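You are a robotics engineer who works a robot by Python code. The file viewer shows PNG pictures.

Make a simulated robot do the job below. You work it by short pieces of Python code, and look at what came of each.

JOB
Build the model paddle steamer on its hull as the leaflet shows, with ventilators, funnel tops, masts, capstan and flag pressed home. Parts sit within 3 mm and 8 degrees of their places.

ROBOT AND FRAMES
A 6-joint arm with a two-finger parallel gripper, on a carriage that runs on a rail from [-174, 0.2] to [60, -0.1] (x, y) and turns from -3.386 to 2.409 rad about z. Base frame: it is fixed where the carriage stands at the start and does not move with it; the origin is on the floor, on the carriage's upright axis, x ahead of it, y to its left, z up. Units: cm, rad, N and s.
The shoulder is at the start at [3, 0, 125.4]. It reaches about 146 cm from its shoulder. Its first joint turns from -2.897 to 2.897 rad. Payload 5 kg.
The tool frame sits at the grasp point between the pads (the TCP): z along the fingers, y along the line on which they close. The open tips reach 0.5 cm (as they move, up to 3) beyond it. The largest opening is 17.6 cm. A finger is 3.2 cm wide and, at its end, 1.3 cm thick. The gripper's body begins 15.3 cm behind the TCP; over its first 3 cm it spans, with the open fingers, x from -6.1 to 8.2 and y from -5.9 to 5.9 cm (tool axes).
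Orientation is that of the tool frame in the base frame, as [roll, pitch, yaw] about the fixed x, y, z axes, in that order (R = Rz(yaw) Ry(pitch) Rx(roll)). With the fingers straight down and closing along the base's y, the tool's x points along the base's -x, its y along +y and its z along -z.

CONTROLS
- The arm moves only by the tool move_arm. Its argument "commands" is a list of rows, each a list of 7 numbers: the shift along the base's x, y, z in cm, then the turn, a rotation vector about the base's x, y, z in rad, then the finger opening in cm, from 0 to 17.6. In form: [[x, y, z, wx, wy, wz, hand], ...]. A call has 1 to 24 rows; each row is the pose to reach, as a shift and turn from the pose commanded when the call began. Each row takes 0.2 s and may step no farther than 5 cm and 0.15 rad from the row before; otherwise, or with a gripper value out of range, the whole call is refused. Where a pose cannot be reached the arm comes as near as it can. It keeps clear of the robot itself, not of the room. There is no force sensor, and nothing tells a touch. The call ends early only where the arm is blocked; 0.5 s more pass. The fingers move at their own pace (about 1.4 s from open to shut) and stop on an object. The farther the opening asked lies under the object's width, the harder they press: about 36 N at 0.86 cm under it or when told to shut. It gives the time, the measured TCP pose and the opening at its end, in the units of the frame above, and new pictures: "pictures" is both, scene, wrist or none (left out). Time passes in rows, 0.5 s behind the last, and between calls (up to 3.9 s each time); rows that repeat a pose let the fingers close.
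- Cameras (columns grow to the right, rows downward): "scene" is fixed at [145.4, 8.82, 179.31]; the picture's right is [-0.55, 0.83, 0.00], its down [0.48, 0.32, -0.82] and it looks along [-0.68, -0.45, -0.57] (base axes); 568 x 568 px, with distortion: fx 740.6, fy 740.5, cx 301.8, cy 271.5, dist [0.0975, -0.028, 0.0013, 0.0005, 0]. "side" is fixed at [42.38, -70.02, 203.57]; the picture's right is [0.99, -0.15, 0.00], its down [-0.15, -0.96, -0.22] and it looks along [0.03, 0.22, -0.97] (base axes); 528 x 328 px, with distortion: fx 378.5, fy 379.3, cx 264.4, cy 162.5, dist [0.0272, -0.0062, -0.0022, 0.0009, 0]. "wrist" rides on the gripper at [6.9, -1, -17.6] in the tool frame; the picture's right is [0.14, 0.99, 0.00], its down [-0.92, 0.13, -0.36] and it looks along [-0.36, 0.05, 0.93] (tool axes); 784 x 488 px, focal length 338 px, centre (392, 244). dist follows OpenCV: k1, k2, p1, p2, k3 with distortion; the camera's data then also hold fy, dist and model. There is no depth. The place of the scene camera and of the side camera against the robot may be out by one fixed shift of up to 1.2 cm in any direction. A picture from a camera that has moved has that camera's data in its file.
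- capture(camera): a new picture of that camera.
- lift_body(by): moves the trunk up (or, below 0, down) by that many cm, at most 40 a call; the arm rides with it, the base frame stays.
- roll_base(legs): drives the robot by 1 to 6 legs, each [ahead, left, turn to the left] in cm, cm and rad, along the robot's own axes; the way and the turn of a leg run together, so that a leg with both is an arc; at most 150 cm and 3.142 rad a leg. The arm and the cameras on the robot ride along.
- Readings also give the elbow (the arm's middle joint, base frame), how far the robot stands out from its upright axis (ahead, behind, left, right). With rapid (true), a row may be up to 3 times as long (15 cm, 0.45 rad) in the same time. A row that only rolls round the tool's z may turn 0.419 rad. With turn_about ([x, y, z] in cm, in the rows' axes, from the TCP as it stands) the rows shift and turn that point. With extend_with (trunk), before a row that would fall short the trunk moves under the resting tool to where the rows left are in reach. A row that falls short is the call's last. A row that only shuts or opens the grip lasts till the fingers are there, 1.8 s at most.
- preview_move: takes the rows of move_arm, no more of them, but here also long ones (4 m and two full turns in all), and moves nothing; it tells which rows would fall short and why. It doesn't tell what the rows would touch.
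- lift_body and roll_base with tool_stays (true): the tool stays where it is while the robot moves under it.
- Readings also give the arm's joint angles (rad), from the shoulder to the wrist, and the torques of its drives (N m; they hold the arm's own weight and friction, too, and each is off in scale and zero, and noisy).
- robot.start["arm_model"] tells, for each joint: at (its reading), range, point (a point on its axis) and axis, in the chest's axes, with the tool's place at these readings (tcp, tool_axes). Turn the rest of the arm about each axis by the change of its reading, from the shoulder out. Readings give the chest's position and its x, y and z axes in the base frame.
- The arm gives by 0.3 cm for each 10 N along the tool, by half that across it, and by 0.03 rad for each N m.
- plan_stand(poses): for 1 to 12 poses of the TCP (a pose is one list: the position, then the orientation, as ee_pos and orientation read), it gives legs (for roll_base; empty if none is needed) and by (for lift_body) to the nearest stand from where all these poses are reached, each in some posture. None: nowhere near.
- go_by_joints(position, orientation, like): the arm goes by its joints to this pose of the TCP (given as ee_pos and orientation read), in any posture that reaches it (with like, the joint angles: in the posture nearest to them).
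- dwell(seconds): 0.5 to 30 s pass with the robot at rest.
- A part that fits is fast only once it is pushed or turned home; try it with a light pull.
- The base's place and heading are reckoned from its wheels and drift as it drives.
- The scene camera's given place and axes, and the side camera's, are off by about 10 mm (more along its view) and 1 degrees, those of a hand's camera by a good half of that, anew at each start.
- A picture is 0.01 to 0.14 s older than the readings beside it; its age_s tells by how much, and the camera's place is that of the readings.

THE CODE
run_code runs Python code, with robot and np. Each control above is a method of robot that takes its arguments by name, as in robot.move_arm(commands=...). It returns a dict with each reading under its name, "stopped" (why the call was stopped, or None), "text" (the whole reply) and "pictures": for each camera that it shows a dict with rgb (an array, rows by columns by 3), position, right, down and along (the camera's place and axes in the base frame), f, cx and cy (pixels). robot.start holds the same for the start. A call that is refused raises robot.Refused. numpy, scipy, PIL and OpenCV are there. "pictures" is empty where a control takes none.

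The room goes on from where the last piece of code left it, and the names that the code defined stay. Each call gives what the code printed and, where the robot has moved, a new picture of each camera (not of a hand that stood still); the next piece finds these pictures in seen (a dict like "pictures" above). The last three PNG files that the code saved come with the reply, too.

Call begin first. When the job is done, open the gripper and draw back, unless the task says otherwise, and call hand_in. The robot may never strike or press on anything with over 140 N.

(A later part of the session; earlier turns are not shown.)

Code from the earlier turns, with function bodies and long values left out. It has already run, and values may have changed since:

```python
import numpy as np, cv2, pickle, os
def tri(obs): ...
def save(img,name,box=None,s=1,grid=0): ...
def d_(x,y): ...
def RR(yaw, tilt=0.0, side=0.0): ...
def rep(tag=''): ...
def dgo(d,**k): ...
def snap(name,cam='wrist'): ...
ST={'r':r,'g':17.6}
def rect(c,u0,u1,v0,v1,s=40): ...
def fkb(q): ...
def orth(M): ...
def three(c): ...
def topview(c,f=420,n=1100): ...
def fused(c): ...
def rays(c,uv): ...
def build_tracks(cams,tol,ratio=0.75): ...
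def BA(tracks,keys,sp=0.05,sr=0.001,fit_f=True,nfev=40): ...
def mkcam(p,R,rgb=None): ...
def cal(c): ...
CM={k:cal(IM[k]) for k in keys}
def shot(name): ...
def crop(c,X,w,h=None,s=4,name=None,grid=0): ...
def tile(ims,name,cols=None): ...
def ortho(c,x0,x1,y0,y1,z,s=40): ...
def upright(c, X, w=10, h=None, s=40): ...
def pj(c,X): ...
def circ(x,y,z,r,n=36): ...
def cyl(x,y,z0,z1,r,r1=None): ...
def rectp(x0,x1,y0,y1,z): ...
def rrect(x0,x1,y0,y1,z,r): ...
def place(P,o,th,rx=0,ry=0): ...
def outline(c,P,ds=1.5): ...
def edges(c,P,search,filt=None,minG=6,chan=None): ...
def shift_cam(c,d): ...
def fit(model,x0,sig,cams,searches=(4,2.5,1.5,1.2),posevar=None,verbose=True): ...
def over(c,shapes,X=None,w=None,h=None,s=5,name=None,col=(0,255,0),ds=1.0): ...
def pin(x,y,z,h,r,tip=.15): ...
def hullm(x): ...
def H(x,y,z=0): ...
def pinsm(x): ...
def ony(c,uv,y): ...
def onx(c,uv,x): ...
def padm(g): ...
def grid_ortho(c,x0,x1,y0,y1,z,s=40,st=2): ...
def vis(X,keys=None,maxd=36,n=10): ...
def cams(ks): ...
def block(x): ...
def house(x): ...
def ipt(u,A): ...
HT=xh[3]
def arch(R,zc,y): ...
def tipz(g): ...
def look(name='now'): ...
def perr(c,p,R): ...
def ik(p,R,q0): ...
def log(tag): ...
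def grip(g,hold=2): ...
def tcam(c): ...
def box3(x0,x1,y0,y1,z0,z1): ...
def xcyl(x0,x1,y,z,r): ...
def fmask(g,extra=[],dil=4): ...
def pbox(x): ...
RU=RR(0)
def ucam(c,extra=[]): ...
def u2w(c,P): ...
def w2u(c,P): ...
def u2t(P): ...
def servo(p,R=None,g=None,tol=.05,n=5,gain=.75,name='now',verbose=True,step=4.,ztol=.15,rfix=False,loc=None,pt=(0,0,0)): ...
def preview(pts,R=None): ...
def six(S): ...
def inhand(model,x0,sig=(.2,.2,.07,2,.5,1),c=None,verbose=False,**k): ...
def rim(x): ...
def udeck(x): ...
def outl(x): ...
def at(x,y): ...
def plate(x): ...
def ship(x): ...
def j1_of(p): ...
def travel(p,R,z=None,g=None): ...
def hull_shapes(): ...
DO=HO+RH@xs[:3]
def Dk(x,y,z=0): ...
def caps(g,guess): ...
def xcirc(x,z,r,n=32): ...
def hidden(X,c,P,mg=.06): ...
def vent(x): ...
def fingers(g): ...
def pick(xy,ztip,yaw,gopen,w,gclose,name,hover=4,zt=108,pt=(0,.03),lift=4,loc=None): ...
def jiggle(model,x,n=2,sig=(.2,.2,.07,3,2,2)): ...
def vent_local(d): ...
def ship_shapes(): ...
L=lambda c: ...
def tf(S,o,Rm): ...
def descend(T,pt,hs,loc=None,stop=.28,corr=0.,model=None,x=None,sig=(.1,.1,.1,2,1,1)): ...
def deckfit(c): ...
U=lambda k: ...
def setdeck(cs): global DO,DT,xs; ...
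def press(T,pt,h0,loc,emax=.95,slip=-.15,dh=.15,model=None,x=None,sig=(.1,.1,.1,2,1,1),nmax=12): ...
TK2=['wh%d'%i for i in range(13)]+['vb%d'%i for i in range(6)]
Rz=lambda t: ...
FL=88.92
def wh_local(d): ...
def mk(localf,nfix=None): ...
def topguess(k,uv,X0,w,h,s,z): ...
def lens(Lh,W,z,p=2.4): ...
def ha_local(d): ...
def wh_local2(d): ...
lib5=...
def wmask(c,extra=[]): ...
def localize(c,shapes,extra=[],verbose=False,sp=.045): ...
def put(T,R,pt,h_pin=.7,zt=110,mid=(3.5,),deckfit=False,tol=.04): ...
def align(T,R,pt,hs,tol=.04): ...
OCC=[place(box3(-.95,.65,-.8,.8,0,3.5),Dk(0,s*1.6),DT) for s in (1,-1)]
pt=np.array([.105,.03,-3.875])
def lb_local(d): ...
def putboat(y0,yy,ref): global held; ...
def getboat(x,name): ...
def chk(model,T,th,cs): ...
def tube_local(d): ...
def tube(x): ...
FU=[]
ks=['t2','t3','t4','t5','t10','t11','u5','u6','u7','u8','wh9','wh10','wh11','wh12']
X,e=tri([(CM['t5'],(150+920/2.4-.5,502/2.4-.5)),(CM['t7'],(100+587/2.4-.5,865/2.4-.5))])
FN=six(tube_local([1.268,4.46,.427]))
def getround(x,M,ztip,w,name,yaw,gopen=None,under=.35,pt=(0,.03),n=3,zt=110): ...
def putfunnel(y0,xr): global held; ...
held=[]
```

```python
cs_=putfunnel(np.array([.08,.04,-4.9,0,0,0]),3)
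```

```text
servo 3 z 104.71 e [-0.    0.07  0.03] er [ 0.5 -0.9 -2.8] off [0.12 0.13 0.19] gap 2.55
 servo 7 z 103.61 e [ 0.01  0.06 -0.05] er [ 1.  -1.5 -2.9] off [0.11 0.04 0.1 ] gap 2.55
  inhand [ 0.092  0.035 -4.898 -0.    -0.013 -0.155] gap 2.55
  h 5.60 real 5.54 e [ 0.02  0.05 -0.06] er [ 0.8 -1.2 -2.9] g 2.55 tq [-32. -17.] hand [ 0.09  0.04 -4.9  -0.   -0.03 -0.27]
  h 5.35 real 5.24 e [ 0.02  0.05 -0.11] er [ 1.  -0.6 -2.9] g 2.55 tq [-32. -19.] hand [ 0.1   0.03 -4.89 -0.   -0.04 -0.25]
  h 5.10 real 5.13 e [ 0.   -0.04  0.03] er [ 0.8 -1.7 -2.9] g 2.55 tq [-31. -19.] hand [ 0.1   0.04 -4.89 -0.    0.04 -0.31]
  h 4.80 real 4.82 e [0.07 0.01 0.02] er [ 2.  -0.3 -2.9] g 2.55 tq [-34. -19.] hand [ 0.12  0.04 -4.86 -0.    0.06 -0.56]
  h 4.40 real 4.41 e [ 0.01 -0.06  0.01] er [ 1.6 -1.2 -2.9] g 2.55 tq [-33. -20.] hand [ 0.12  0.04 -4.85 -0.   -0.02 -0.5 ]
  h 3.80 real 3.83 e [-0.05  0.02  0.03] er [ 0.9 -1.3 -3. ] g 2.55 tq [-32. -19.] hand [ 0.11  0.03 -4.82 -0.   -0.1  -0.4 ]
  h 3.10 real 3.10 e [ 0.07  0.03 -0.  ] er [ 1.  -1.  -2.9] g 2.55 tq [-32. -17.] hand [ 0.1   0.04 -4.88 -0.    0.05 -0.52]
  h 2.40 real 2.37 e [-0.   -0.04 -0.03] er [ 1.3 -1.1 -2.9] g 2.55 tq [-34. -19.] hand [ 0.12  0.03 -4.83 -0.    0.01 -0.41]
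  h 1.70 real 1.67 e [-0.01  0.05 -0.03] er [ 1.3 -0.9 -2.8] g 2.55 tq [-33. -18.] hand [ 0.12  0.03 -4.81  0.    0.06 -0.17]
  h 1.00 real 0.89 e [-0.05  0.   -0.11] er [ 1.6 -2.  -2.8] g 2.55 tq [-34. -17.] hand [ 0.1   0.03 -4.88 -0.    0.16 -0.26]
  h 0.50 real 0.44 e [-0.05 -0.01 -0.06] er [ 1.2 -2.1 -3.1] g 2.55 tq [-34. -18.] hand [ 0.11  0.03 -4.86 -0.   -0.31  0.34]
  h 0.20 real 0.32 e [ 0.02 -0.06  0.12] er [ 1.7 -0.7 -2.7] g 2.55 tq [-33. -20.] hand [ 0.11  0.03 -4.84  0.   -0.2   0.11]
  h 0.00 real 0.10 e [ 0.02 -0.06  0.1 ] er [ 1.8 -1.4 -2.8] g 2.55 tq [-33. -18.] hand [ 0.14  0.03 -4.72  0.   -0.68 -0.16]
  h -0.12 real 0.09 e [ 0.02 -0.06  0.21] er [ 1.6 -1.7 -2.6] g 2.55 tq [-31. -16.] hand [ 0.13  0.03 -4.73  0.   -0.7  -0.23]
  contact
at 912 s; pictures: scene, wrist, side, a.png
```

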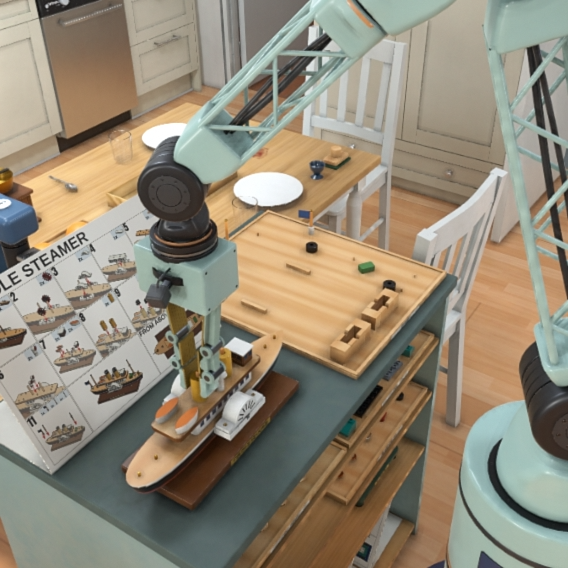

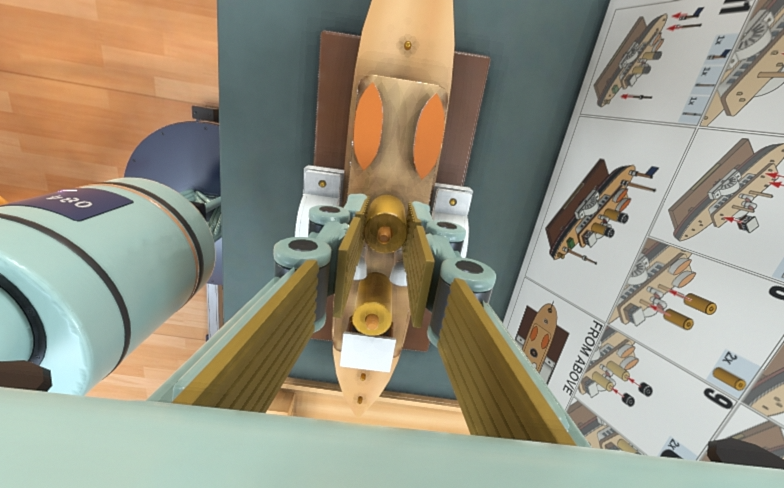

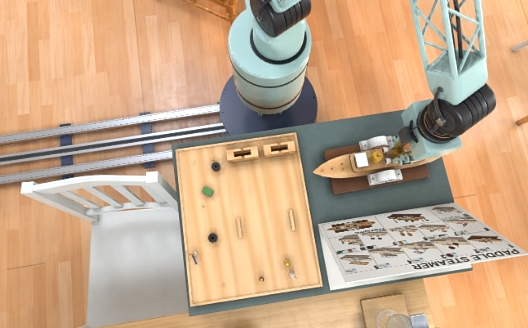

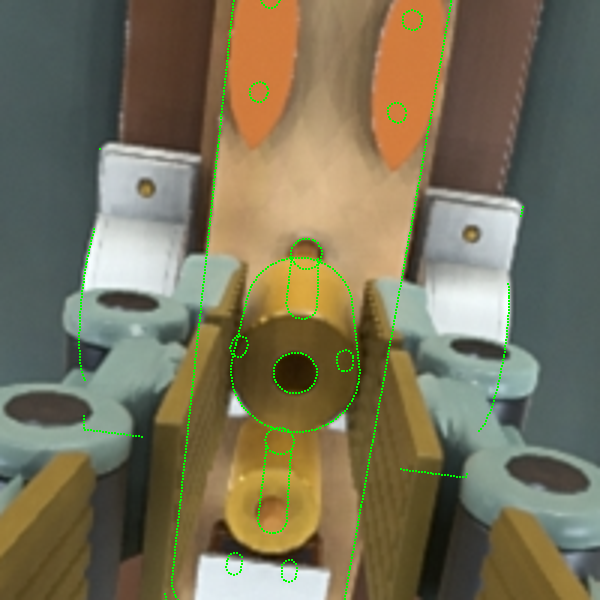

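```python
dgo([0,0,.1],quiet=True);grip(2.9);grip(3.4);dgo([0,0,4],step=.7,quiet=True);dgo([0,0,4],quiet=True);held=[];look('k12')
OCC.append(cyl(*H(3,0)[:2],DO[2],DO[2]+4.5,1.3))
FT=six(tube_local([1.322,1.415,.408]))
ht=getround(FU[2],FT,FL+.25,2.64,'c1',70,gopen=3.5,n=3,zt=111)
```

```text
grip 2.9 -> 2.9
 grip 3.4 -> 3.41
 servo 2 z 95.92 e [-0.01  0.06  0.02] er [-4.1  2.6 -0.3] off [0.17 0.07 0.2 ] gap 3.41
 servo 2 z 92.92 e [0.02 0.12 0.07] er [-4.   3.4  0.3] off [0.16 0.07 0.1 ] gap 3.41
 servo 4 z 91.92 e [ 0.11  0.09 -0.09] er [-5.   1.6 -1.5] off [0.08 0.12 0.1 ] gap 3.41
 grip 2.99 -> 2.99
 grip 2.29 -> 2.53
[-0.124  0.086 -2.881]
  inhand [-0.079  0.066 -2.864 -0.     0.017 -0.082] gap 3.41
  inhand [-0.092  0.033 -2.868  0.     0.009 -0.059] gap 2.53
  inhand [-0.036  0.034 -2.749  0.    -0.033 -0.348] gap 2.53
  inhand [-0.035  0.031 -2.741  0.    -0.147 -0.157] gap 2.53
  inhand [-0.035  0.035 -2.744  0.     0.008 -0.34 ] gap 2.53
at 938 s; pictures: scene, wrist, side, a.png
```

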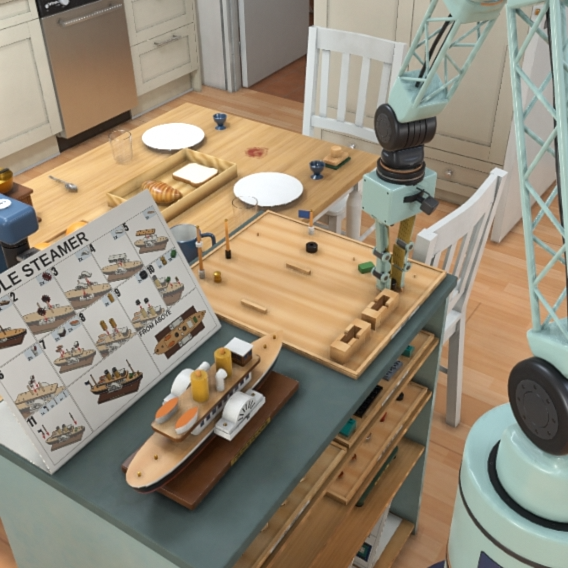

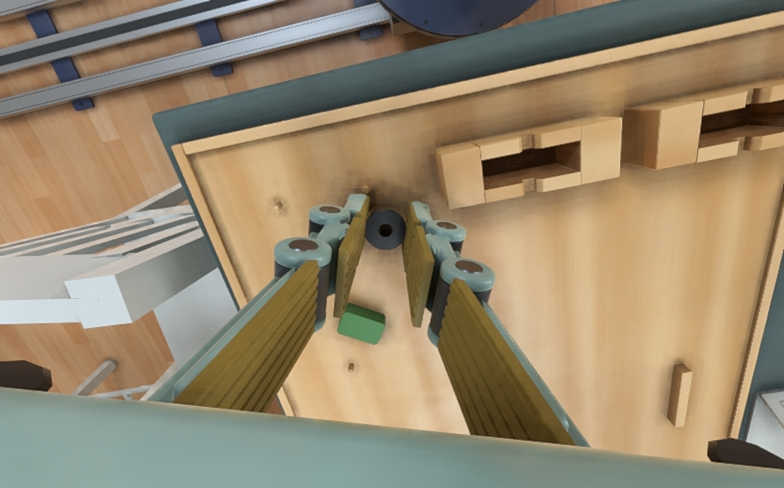

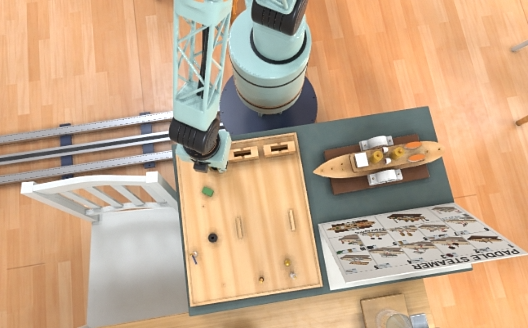

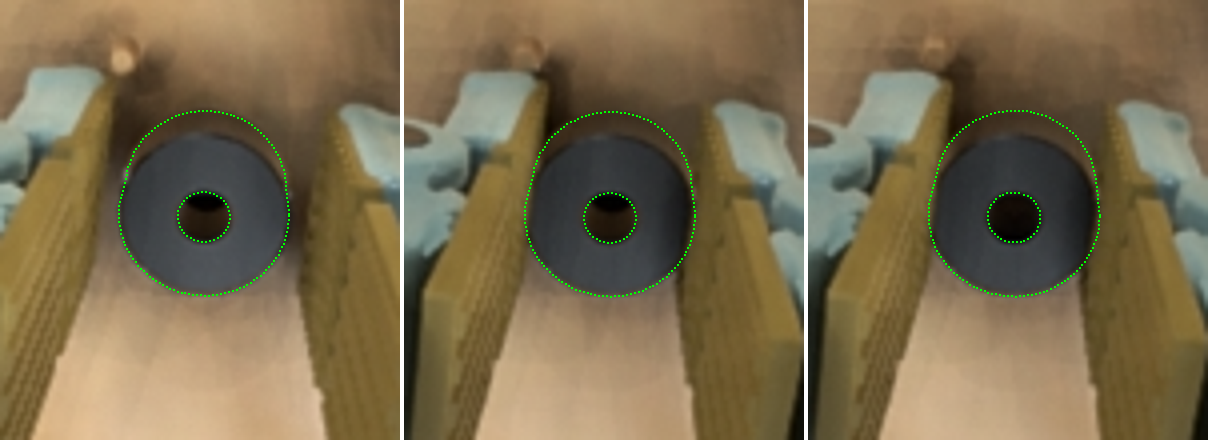

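```python
def puttop(y0,xr):
    global held,pt,T
    dgo([0,0,4],step=.6,quiet=True);look();assert CM['now']['gap']>2.45
    pt=np.array(y0[:3]);sg_=(.2,.2,.03,.01,.3,.3);R=RR(HT);T=H(xr,0,7.62)
    held=[u2t(cyl(pt[0],pt[1],pt[2],pt[2]+1.45,1.4))]
    put(T,R,pt,mid=(2.5,),zt=110)
    c=align(T,R,pt,(3,1.4));y=inhand(FT,y0,sig=sg_)
    over(c,ship_shapes()+tf(FT(y),c['p'],c['R']@RU.T),T+[0,0,1],200,200,3,'a.png')
    if np.abs(c['e'][:2]).max()<.06 and np.abs(y[:2]-pt[:2]).max()<.06:
        return descend(T,pt,[1.15,.95,.8,.65,.5,.35,.2,.05,-.1,-.25],L,corr=.4,model=FT,x=y0,stop=.3,sig=(.2,.2,.05,.01,1,1))
y0=np.array([-.09,.033,-2.87,0,0,0]);cs_=puttop(y0,-3)
```

```text
servo 2 z 105.17 e [-0.03  0.01 -0.08] er [ 0.8 -2.6 -0.1] off [ 0.15 -0.02  0.14] gap 2.53
 servo 7 z 103.57 e [ 0.09 -0.01 -0.05] er [ 1.5 -1.9  0. ] off [ 0.18 -0.    0.25] gap 2.53
  inhand [-0.048  0.041 -2.851 -0.     0.016 -0.111] gap 2.53
at 952 s; pictures: scene, wrist, side, a.png
```

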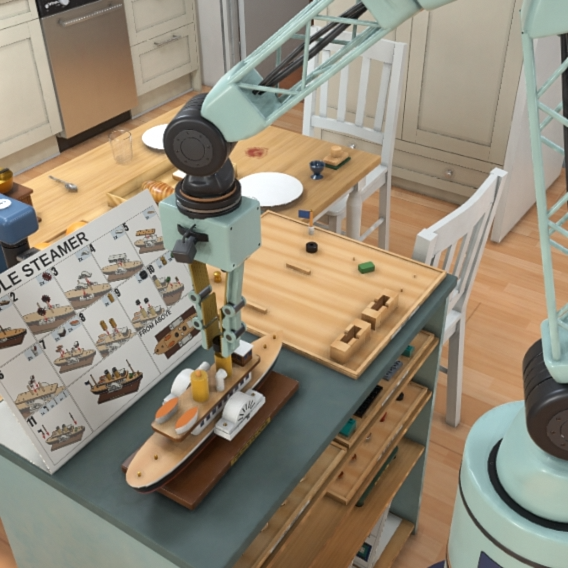

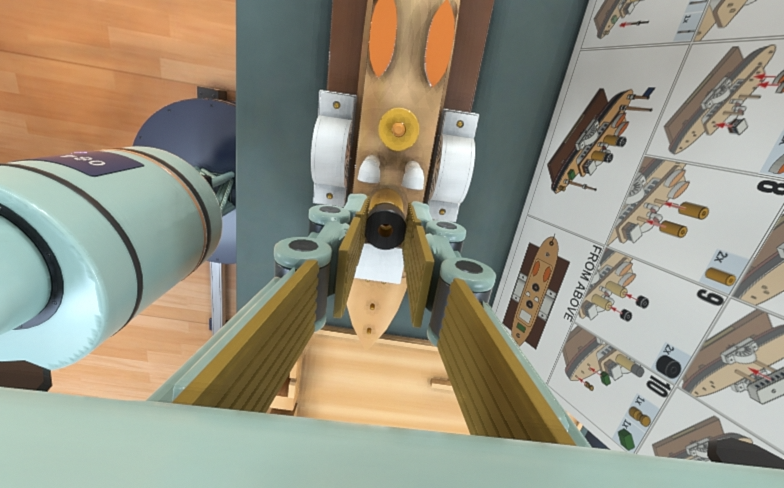

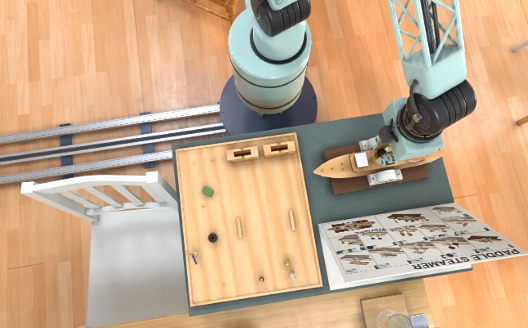

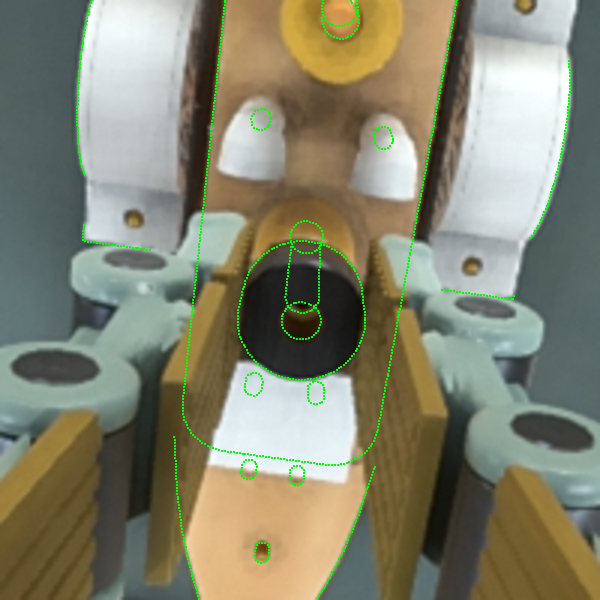

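```python
y0[0]=-.07;pt=y0[:3].copy()
c=servo(T+[0,0,1.35],loc=L,pt=pt,step=.4,tol=.045,n=10,gain=.5,verbose=2)
if np.abs(c['e'][:2]).max()<.06:
    cs_=descend(T,pt,[1.15,.95,.8,.65,.5,.35,.2,.05,-.1,-.25],L,corr=.4,model=FT,x=y0,stop=.3,sig=(.2,.2,.05,.01,1,1))
```

```text
servo 0 z 103.52 e [ 0.11 -0.02 -0.  ] er [ 1.3 -2.   0. ] off [ 0.18 -0.    0.25] gap 2.53
 servo 1 z 103.52 e [-0.03  0.02  0.  ] er [ 0.8 -2.5  0.1] off [ 0.13 -0.    0.25] gap 2.53
  h 1.15 real 1.20 e [-0.03  0.02  0.05] er [ 0.8 -2.3  0.3] g 2.53 tq [-29. -19.] hand [-0.07  0.04 -2.87  0.    0.09 -0.31]
  h 0.95 real 0.94 e [-0.02 -0.02 -0.01] er [ 1.  -2.6  0.3] g 2.53 tq [-30. -19.] hand [ 0.    0.07 -2.81 -0.    0.13 -1.52]
  h 0.80 real 0.84 e [-0.02 -0.02  0.04] er [ 1.6 -2.1  0.3] g 2.53 tq [-29. -19.] hand [-0.    0.07 -2.81 -0.    0.02 -1.51]
  h 0.65 real 0.73 e [-0.02 -0.01  0.08] er [ 0.2 -2.8  0.1] g 2.53 tq [-31. -18.] hand [-0.03  0.06 -2.83 -0.    0.36 -1.24]
  h 0.50 real 0.54 e [-0.01 -0.01  0.04] er [ 1.5 -1.8  0.2] g 2.53 tq [-30. -19.] hand [-0.08  0.05 -2.87  0.    0.09 -0.23]
  h 0.35 real 0.38 e [0.05 0.05 0.03] er [ 0.7 -1.6  0.1] g 2.53 tq [-32. -19.] hand [-0.08  0.03 -2.85 -0.    0.11 -0.17]
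  h 0.20 real 0.29 e [ 0.03 -0.06  0.09] er [ 1.7 -2.4  0.3] g 2.53 tq [-31. -19.] hand [-0.08  0.04 -2.85 -0.   -0.18 -0.25]
  h 0.05 real 0.15 e [ 0.02 -0.    0.1 ] er [ 1.9 -2.6  0.3] g 2.53 tq [-30. -18.] hand [-0.08  0.04 -2.86  0.   -0.08  0.02]
  h -0.10 real 0.13 e [0.01 0.   0.23] er [ 1.8 -3.9  0.2] g 2.53 tq [-29. -18.] hand [-0.08  0.04 -2.86  0.   -0.1   0.05]
  h -0.25 real 0.01 e [-0.01 -0.    0.26] er [ 2.  -0.8  0.3] g 2.53 tq [-28. -16.] hand [-0.08  0.03 -2.86  0.    0.05 -0.33]
at 961 s; pictures: scene, wrist, side
```

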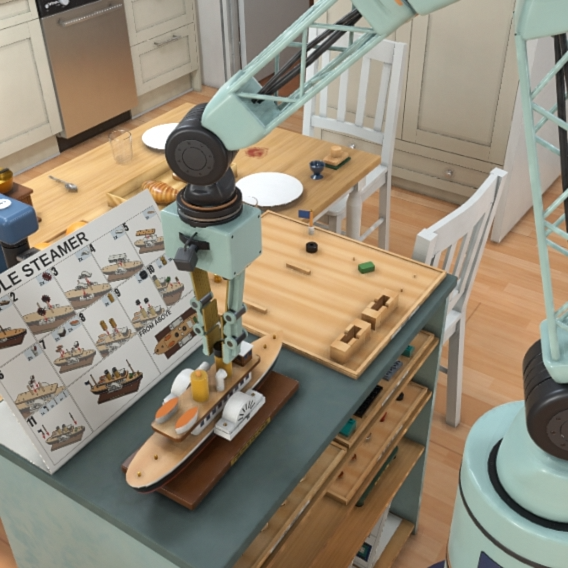

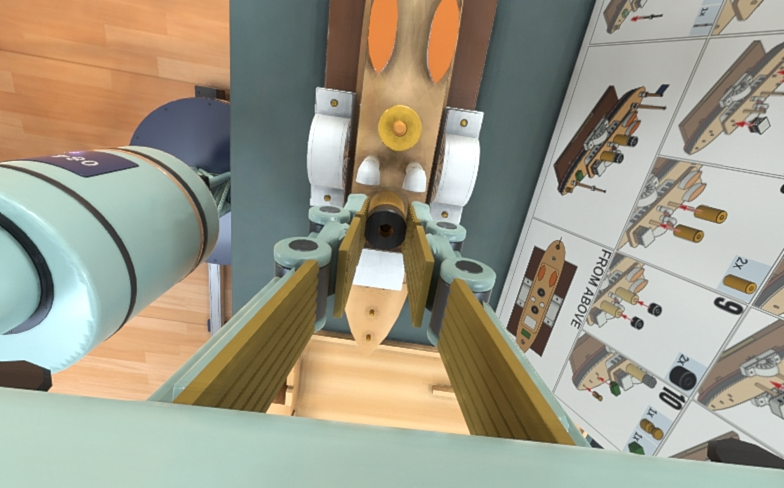

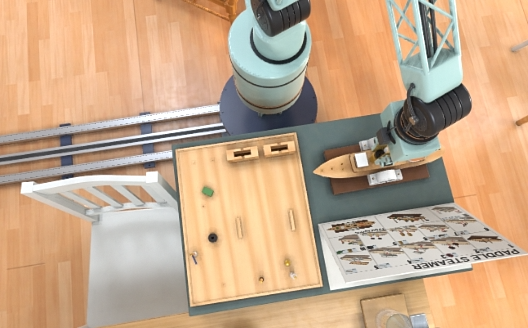

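```python
lib5+=r'''
def pull(T,pt,re,loc,hs=(.1,.2,.3)):
    for h in list(hs)+[-.05]:
        descend(T,pt,[re+h],loc)
'''
exec(lib5)
grip(1.75)
re=press(T,pt,-.25,L,emax=.85,slip=-.25,model=FT,x=y0,sig=(.2,.2,.1,.01,1,1));print('seat',re)
pull(T,pt,re,L)
```

```text
grip 1.75 -> 2.46
  h -0.40 real 0.00 e [-0.01  0.    0.4 ] er [ 2.3 -1.6  1.1] g 2.46 tq [-26. -15.] hand [-0.08  0.03 -2.84  0.    0.02 -0.19]
  h -0.55 real 0.01 e [-0.01  0.    0.56] er [ 2.1 -1.7  1.1] g 2.46 tq [-25. -15.] hand [-0.08  0.03 -2.84  0.    0.03 -0.23]
  h -0.70 real -0.00 e [-0.01  0.    0.7 ] er [ 1.4 -0.6  0.9] g 2.46 tq [-20. -14.] hand [-0.08  0.03 -2.84  0.    0.17 -0.16]
  h -0.85 real 0.00 e [-0.01  0.    0.85] er [ 1.9 -2.   0.8] g 2.46 tq [-23. -12.] hand [-0.08  0.03 -2.84 -0.    0.11 -0.16]
  h -0.30 real -0.00 e [-0.01 -0.    0.3 ] er [ 3.1 -3.6  1.5] g 2.46 tq [-27. -18.] hand [-0.08  0.03 -2.84  0.    0.05 -0.18]
  h -0.08 real 0.10 e [-0.06 -0.04  0.18] er [ 2.  -3.6  0.3] g 2.46 tq [-28. -17.] hand [-0.06  0.04 -2.77 -0.    0.22 -0.33]
seat 0.10128733498989496
  h 0.20 real 0.29 e [0.02 0.01 0.09] er [ 2.  -2.2  0.9] g 2.46 tq [-30. -18.] 
  h 0.30 real 0.29 e [ 0.03  0.02 -0.01] er [ 2.1 -2.3  0.7] g 2.46 tq [-31. -19.] 
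  h 0.40 real 0.44 e [0.03 0.   0.04] er [ 2.  -2.5  0.5] g 2.46 tq [-31. -19.] 
  h 0.05 real 0.05 e [-0.06 -0.03  0.  ] er [ 1.3 -2.9  0. ] g 2.46 tq [-32. -18.]
at 969 s; pictures: scene, wrist, side
```

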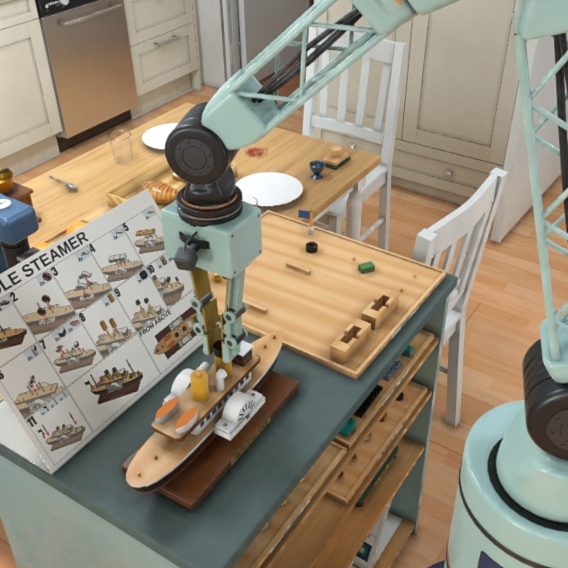

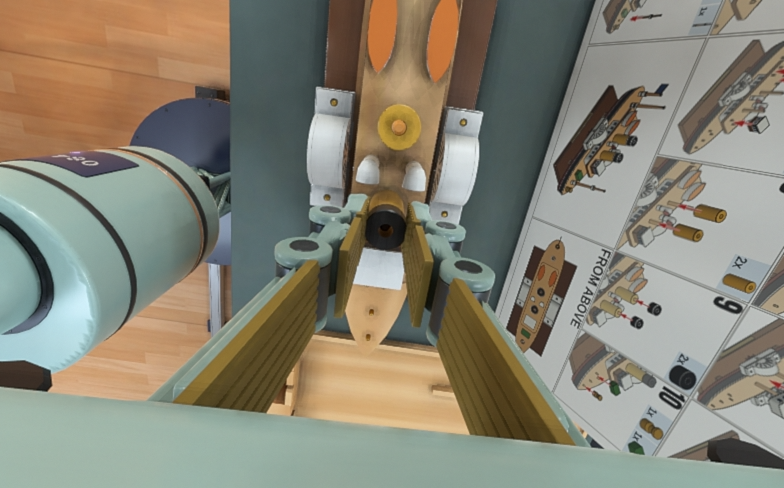

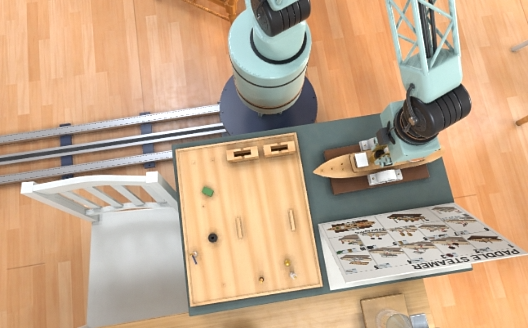

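```python
descend(T,pt,[-.15],L);c0=CM['now']
grip(2.9);grip(3.4);c1=L(look())
def toppos(c,T,M=None,sig=(.1,.1,.3,.01,.5,.5)):
    c=dict(c);c['mask']=fmask(c['gap'],[],1);x=fit(M or FT,[*T,0,0,0],sig,[c],verbose=False);return np.round(x[:3]-T,2)
print('top rel. seat',toppos(c1,T,sig=(.015,.03,.3,.01,.2,.2)))
dgo([0,0,2.6],step=.7,hold=1,quiet=True);c2=L(look());print('top rel. seat',toppos(c2,T,sig=(.015,.03,.3,.01,.2,.2)))
grip(0);held=[]
ptf=np.array([0,.03,-tipz(0)]);TT=T+[0,0,1.415]
c=servo(TT+[0,0,.8],loc=L,pt=ptf,step=.5,tol=.08,n=3)
cs_=descend(TT,ptf,[.5,.3,.1,-.1,-.3,-.5,-.7,-.9,-1.1,-1.3],L,stop=1.25)
tile([over(c,[],T+[0,0,1],110,110,4) for c in (c0,c1,c2,cs_[-1])],'a.png')
```

```text
h -0.15 real 0.02 e [-0.01  0.02  0.17] er [ 3.3 -1.8  0.8] g 2.46 tq [-29. -17.] 
 grip 2.9 -> 2.95
 grip 3.4 -> 3.42
top rel. seat [ 0.   -0.03  0.19]
top rel. seat [-0.01 -0.03  0.16]
 grip 0 -> 0.01
 servo 1 z 104.38 e [-0.02  0.03  0.03] er [ 1.8 -2.9  0.1] off [ 0.18 -0.    0.25] gap 0.01
  h 0.50 real 0.55 e [ 0.04 -0.05  0.05] er [ 2.2 -2.8  0.3] g 0.01 tq [-30. -18.] 
  h 0.30 real 0.33 e [ 0.04 -0.05  0.03] er [ 2.5 -2.8  0.5] g 0.01 tq [-31. -19.] 
  h 0.10 real 0.23 e [ 0.05 -0.02  0.13] er [ 1.  -2.7  0.9] g 0.01 tq [-28. -16.] 
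  h -0.10 real 0.22 e [ 0.06 -0.03  0.32] er [ 4.3 -0.7 -1. ] g 0.01 tq [-27. -16.] 
  h -0.30 real 0.23 e [ 0.06 -0.04  0.53] er [ 4.3 -1.9 -1.2] g 0.01 tq [-25. -15.] 
  h -0.50 real 0.23 e [ 0.06 -0.05  0.73] er [ 3.7 -1.8 -1. ] g 0.01 tq [-20. -14.] 
  h -0.70 real 0.23 e [ 0.06 -0.04  0.93] er [ 2.8 -0.9 -0.8] g 0.01 tq [-20. -14.] 
  h -0.90 real 0.21 e [ 0.06 -0.04  1.11] er [ 0.6 -2.   0.1] g 0.01 tq [-16. -10.] 
  h -1.10 real 0.21 e [ 0.05 -0.03  1.31] er [-0.2 -3.7 -0.2] g 0.01 tq [-13.  -7.] 
  contact
at 982 s; pictures: scene, wrist, side, a.png
```

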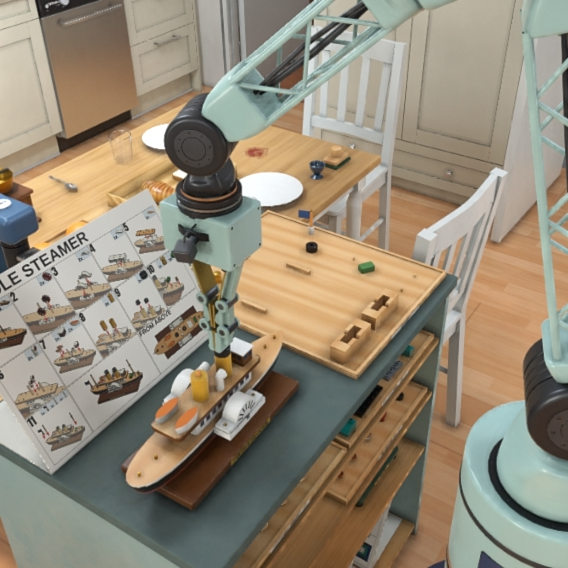

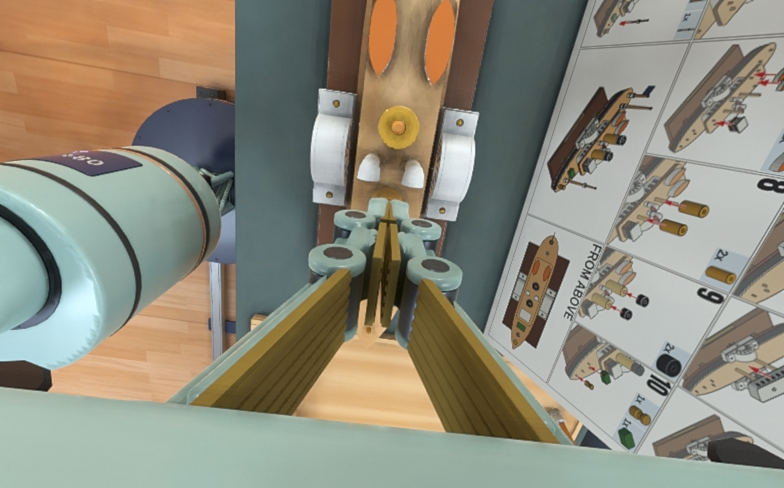

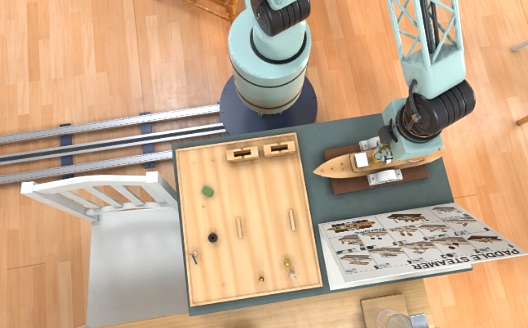

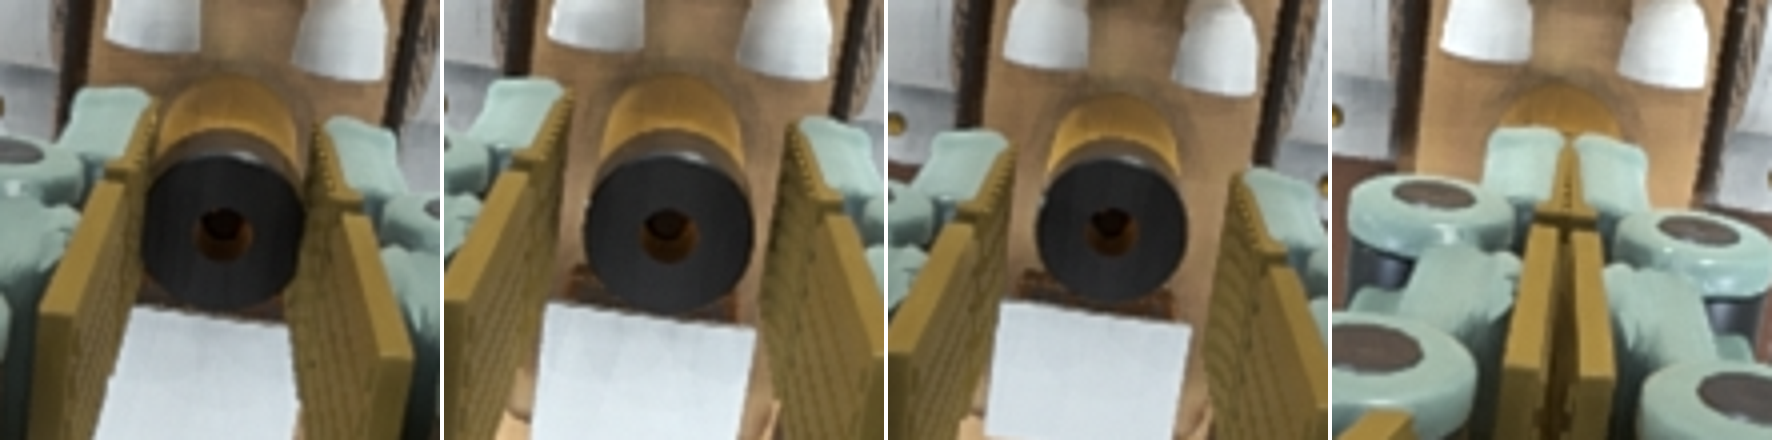

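```python
descend(TT,ptf,[-.4,.3,1.0],L)
grip(3.5)
pt2=np.array([0,.03,-tipz(2.6)-.55]);held=[u2t(cyl(0,0,pt2[2],pt2[2]+1.45,1.4))]
c=servo(T+[0,0,1.5],loc=L,pt=pt2,step=.5,tol=.07,n=3)
c=servo(T+[0,0,.13],loc=L,pt=pt2,step=.5,tol=.05,n=5,gain=.5)
grip(2.9);grip(2.1)
cs_=descend(T,pt2,[.13,.25,.37,.49,.1],L)
```

```text
h -0.40 real 0.22 e [ 0.05 -0.03  0.62] er [ 0.8 -2.8  0.4] g 0.01 tq [-20. -14.] 
  h 0.30 real 0.25 e [ 0.15  0.05 -0.05] er [ 1.4 -2.5  0.4] g 0.01 tq [-31. -18.] 
  h 1.00 real 0.96 e [ 0.09 -0.04 -0.04] er [ 1.4 -3.6  0.7] g 0.01 tq [-29. -19.] 
 grip 3.5 -> 3.47
 servo 2 z 103.67 e [-0.04  0.   -0.  ] er [ 1.7 -3.2  1.2] off [0.04 0.07 0.25] gap 3.47
 servo 0 z 102.30 e [-0.04  0.01  0.15] er [ 1.2 -3.2  1. ] off [0.04 0.07 0.25] gap 3.47
 grip 2.9 -> 2.87
 grip 2.1 -> 2.54
  h 0.13 real 0.27 e [-0.04  0.    0.14] er [ 1.2 -3.2  1.6] g 2.54 tq [-29. -18.] 
  h 0.25 real 0.27 e [-0.04  0.    0.02] er [ 1.4 -3.1  1.6] g 2.54 tq [-30. -18.] 
  h 0.37 real 0.27 e [-0.05  0.   -0.1 ] er [ 1.4 -3.   1.5] g 2.54 tq [-33. -20.] 
  h 0.49 real 0.61 e [-0.04 -0.    0.12] er [ 0.7 -3.5  1.3] g 2.54 tq [-30. -20.] 
  h 0.10 real 0.23 e [-0.04 -0.01  0.13] er [ 1.1 -4.3  1.1] g 2.54 tq [-30. -18.]
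at 995 s; pictures: scene, wrist, side
```

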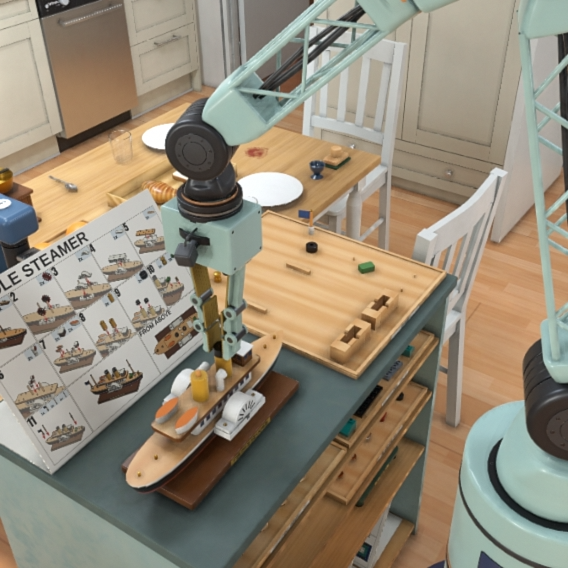

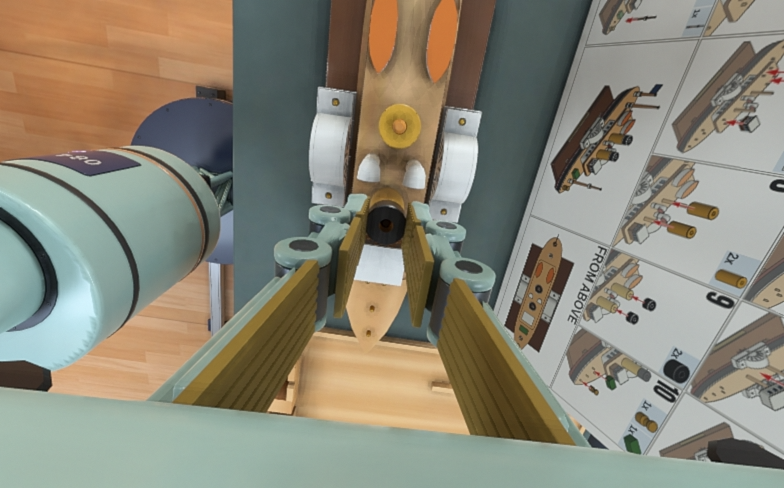

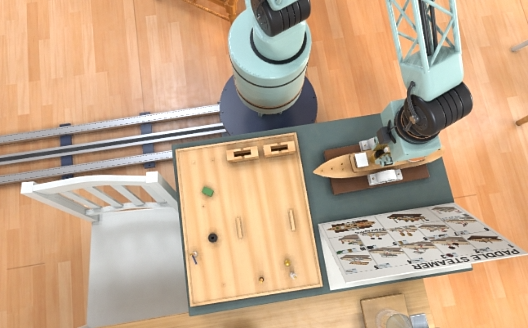

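```python
for c in cs_:
    y=fit(FT,[0.03,.03,pt2[2]-.1,0,0,0],(.2,.2,.02,.01,.2,.2),[ucam(c)],verbose=False);print(np.round(y,3),pj(ucam(c),y[:3]+[0,0,1.415]),toppos(c,T,sig=(.015,.03,.3,.01,.2,.2)))
tile([save(c,None,(350,185,425,260),6) for c in cs_[2:5]],'a.png')
```

```text
[ 0.047  0.036 -3.4   -0.    -0.011  0.01 ] [[385.454 225.213]] [-0.    0.01  0.15]
[ 0.048  0.037 -3.4    0.    -0.009  0.008] [[385.43  225.207]] [-0.    0.01  0.15]
[ 0.048  0.039 -3.4   -0.    -0.011  0.011] [[385.405 225.193]] [-0.    0.01  0.15]
[ 0.046  0.036 -3.397  0.    -0.01  -0.007] [[385.437 225.244]] [0.   0.   0.49]
[ 0.047  0.04  -3.401 -0.    -0.013  0.02 ] [[385.379 225.196]] [-0.   -0.    0.09]
at 995 s; pictures: a.png
```

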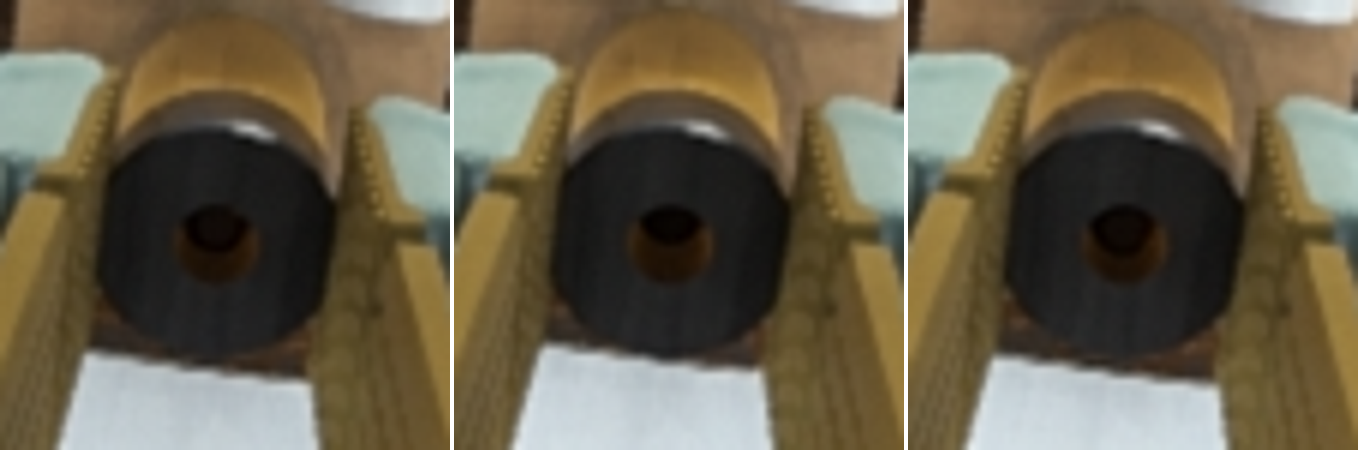

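```python
grip(1.85)
def probe(T,pt,hs,M=None):
    for h in hs:
        c=servo(T+[0,0,h],pt=pt,loc=L,n=1,step=.4,verbose=False);e=c['e'];tq=np.array(ST['r']['joint torques'])[[1,3]]
        print('  h %.2f'%h,'real %.3f'%(h+e[2]),'e',np.round(e,2),'tq',tq,'top',toppos(c,T,M,sig=(.015,.03,.3,.01,.2,.2))[2],'g',c['gap'])
probe(T,pt2,[.1,.2,.3,.4,.6,.4,.3,.2,.1,0,-.1,-.2,-.35,-.2,-.1,0,.1,.2])
```

```text
grip 1.85 -> 2.54
  h 0.10 real 0.229 e [-0.04 -0.01  0.13] tq [-31.68 -18.44] top 0.09 g 2.54
  h 0.20 real 0.230 e [-0.04 -0.01  0.03] tq [-29.7  -19.72] top 0.08 g 2.54
  h 0.30 real 0.317 e [-0.02 -0.01  0.02] tq [-30.57 -18.18] top 0.12 g 2.54
  h 0.40 real 0.425 e [-0.09  0.05  0.02] tq [-30.69 -17.18] top 0.5 g 2.54
  h 0.60 real 0.697 e [-0.02  0.07  0.1 ] tq [-30.96 -18.35] top 0.51 g 2.54
  h 0.40 real 0.512 e [-0.02  0.08  0.11] tq [-28.85 -18.38] top 0.31 g 2.54
  h 0.30 real 0.410 e [-0.01  0.06  0.11] tq [-30.14 -17.16] top 0.15 g 2.54
  h 0.20 real 0.304 e [-0.01  0.06  0.1 ] tq [-30.47 -19.2 ] top 0.06 g 2.54
  h 0.10 real 0.220 e [-0.01  0.05  0.12] tq [-30.98 -18.1 ] top -0.02 g 2.54
  h 0.00 real 0.221 e [-0.01  0.05  0.22] tq [-29.11 -17.05] top -0.02 g 2.54
  h -0.10 real 0.222 e [-0.01  0.05  0.32] tq [-27.14 -17.32] top -0.02 g 2.54
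  h -0.20 real 0.221 e [-0.01  0.05  0.42] tq [-25.84 -15.6 ] top -0.02 g 2.54
  h -0.35 real 0.220 e [-0.01  0.05  0.57] tq [-22.8  -14.28] top -0.02 g 2.54
  h -0.20 real 0.217 e [-0.02  0.06  0.42] tq [-24.28 -14.09] top -0.01 g 2.54
  h -0.10 real 0.219 e [-0.02  0.05  0.32] tq [-27.83 -15.96] top -0.0 g 2.54
  h 0.00 real 0.222 e [-0.05  0.05  0.22] tq [-27.74 -16.88] top 0.11 g 2.54
  h 0.10 real 0.227 e [-0.06  0.05  0.13] tq [-29.35 -16.99] top 0.14 g 2.54
  h 0.20 real 0.228 e [-0.06  0.05  0.03] tq [-30.22 -17.89] top 0.14 g 2.54
at 1009 s; pictures: scene, wrist, side
```

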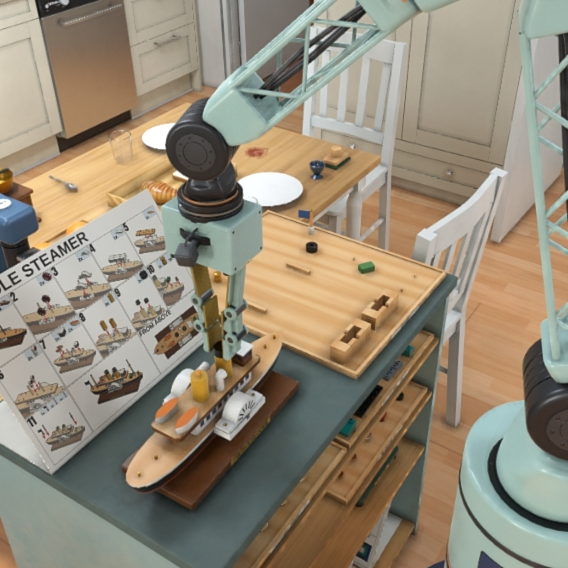

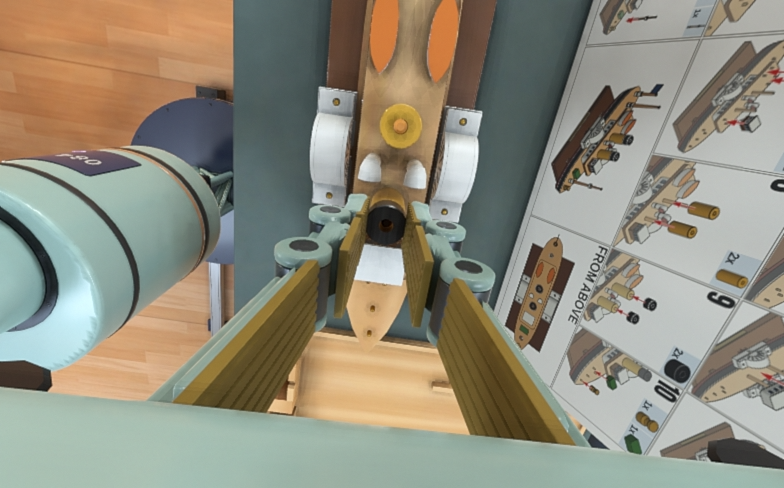

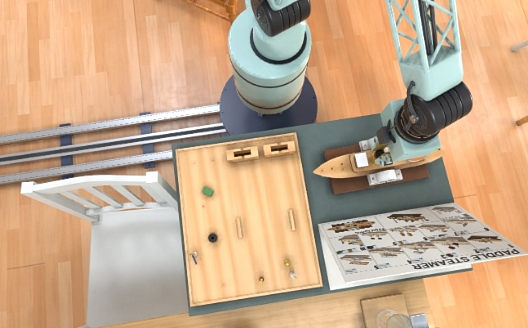

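```python
grip(1.5)
def probe(T,pt,hs,M=None,y0=None):
    out=[]
    for h in hs:
        c=servo(T+[0,0,h],pt=pt,loc=L,n=1,step=.4,verbose=False);e=c['e'];tq=np.array(ST['r']['joint torques'])[[1,3]];s=''
        if M: y=fit(M,y0,(.2,.2,.01,.01,.1,.1),[ucam(c)],verbose=False);s=np.round(y[:2],3)
        print('  h %.2f'%h,'real %.3f'%(h+e[2]),'e',np.round(e,2),'tq',tq,'g',c['gap'],s);out.append(c)
    return out
y2=[.047,.037,-3.4,0,0,0]
_=probe(T,pt2,[0,-.2,-.35,-.5,-.6,-.7,-.4,-.1,.1,.2,.3,.35,.1],FT,y2)
```

```text
grip 1.5 -> 2.48
  h 0.00 real 0.225 e [-0.05  0.05  0.23] tq [-28.78 -17.14] g 2.48 [0.046 0.039]
  h -0.20 real 0.222 e [-0.05  0.05  0.42] tq [-25.74 -15.75] g 2.48 [0.047 0.038]
  h -0.35 real 0.224 e [-0.05  0.05  0.57] tq [-23.9 -15.3] g 2.48 [0.046 0.039]
  h -0.50 real 0.223 e [-0.04  0.05  0.72] tq [-23.03 -13.16] g 2.48 [0.046 0.036]
  h -0.60 real 0.200 e [-0.04  0.04  0.8 ] tq [-20.83 -10.88] g 2.48 [0.042 0.039]
  h -0.70 real 0.201 e [-0.04  0.04  0.9 ] tq [-19.65 -11.28] g 2.48 [0.042 0.04 ]
  h -0.40 real 0.202 e [-0.04  0.03  0.6 ] tq [-22.17 -14.13] g 2.48 [0.042 0.04 ]
  h -0.10 real 0.213 e [-0.05  0.02  0.31] tq [-27.7  -15.73] g 2.48 [0.043 0.04 ]
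  h 0.10 real 0.222 e [-0.1  -0.03  0.12] tq [-31.73 -17.57] g 2.48 [0.043 0.041]
  h 0.20 real 0.316 e [-0.1  -0.04  0.12] tq [-29.08 -18.14] g 2.48 [0.041 0.046]
  h 0.30 real 0.324 e [-0.02  0.02  0.02] tq [-30.55 -18.73] g 2.48 [0.042 0.039]
  h 0.35 real 0.434 e [-0.02  0.02  0.08] tq [-30.91 -18.38] g 2.48 [0.041 0.042]
  h 0.10 real 0.219 e [-0.06 -0.03  0.12] tq [-30.51 -18.13] g 2.48 [0.043 0.042]
at 1019 s; pictures: scene, wrist, side
```

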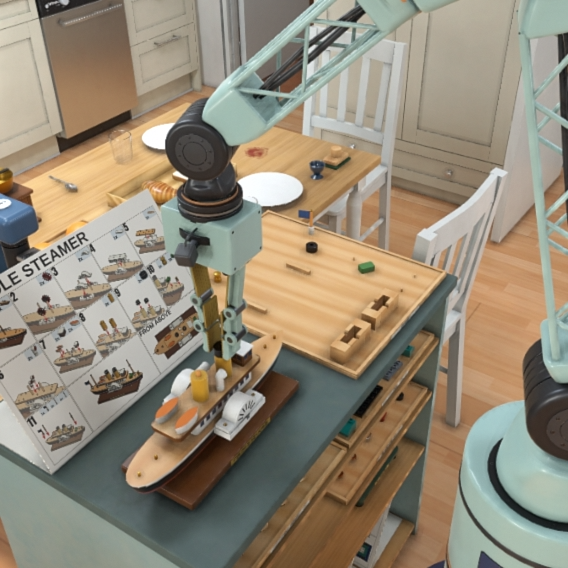

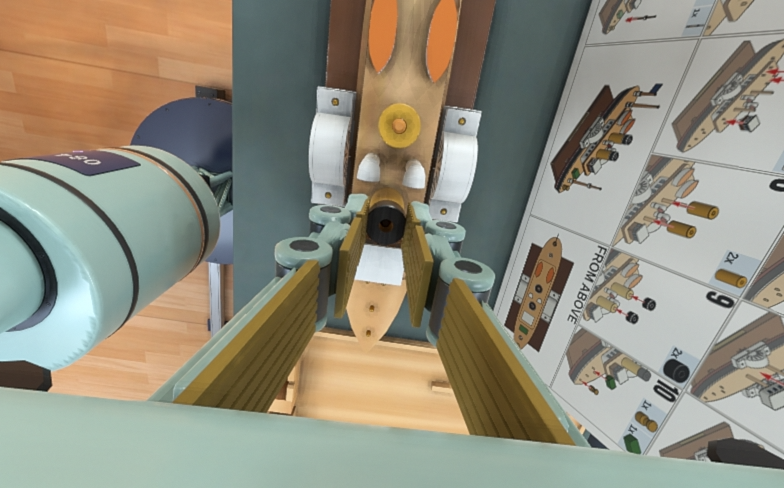

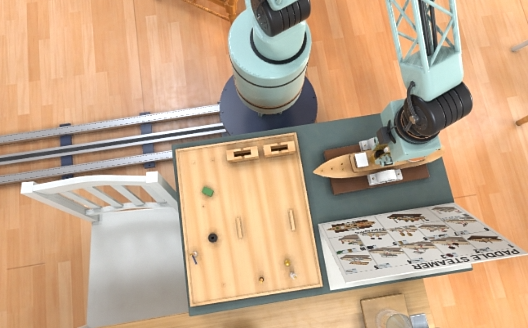

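```python
c0=probe(T,pt2,[.1])[0];s0=robot.capture(camera='scene')['pictures']['scene']['rgb']
c1=probe(T,pt2,[.5,.85])[-1];s1=robot.capture(camera='scene')['pictures']['scene']['rgb']
tile([save(c,None,(345,170,430,265),6) for c in (c0,c1)],'a.png')
tile([save(s,None,(190,325,260,395),8) for s in (s0,s1)],'b.png')
```

```text
h 0.10 real 0.208 e [-0.06 -0.02  0.11] tq [-29.93 -17.91] g 2.48 
  h 0.50 real 0.582 e [-0.09 -0.05  0.08] tq [-30.1  -17.51] g 2.48 
  h 0.85 real 0.825 e [-0.09 -0.03 -0.03] tq [-28.55 -17.53] g 2.48
at 1021 s; pictures: scene, wrist, side, a.png, b.png
```

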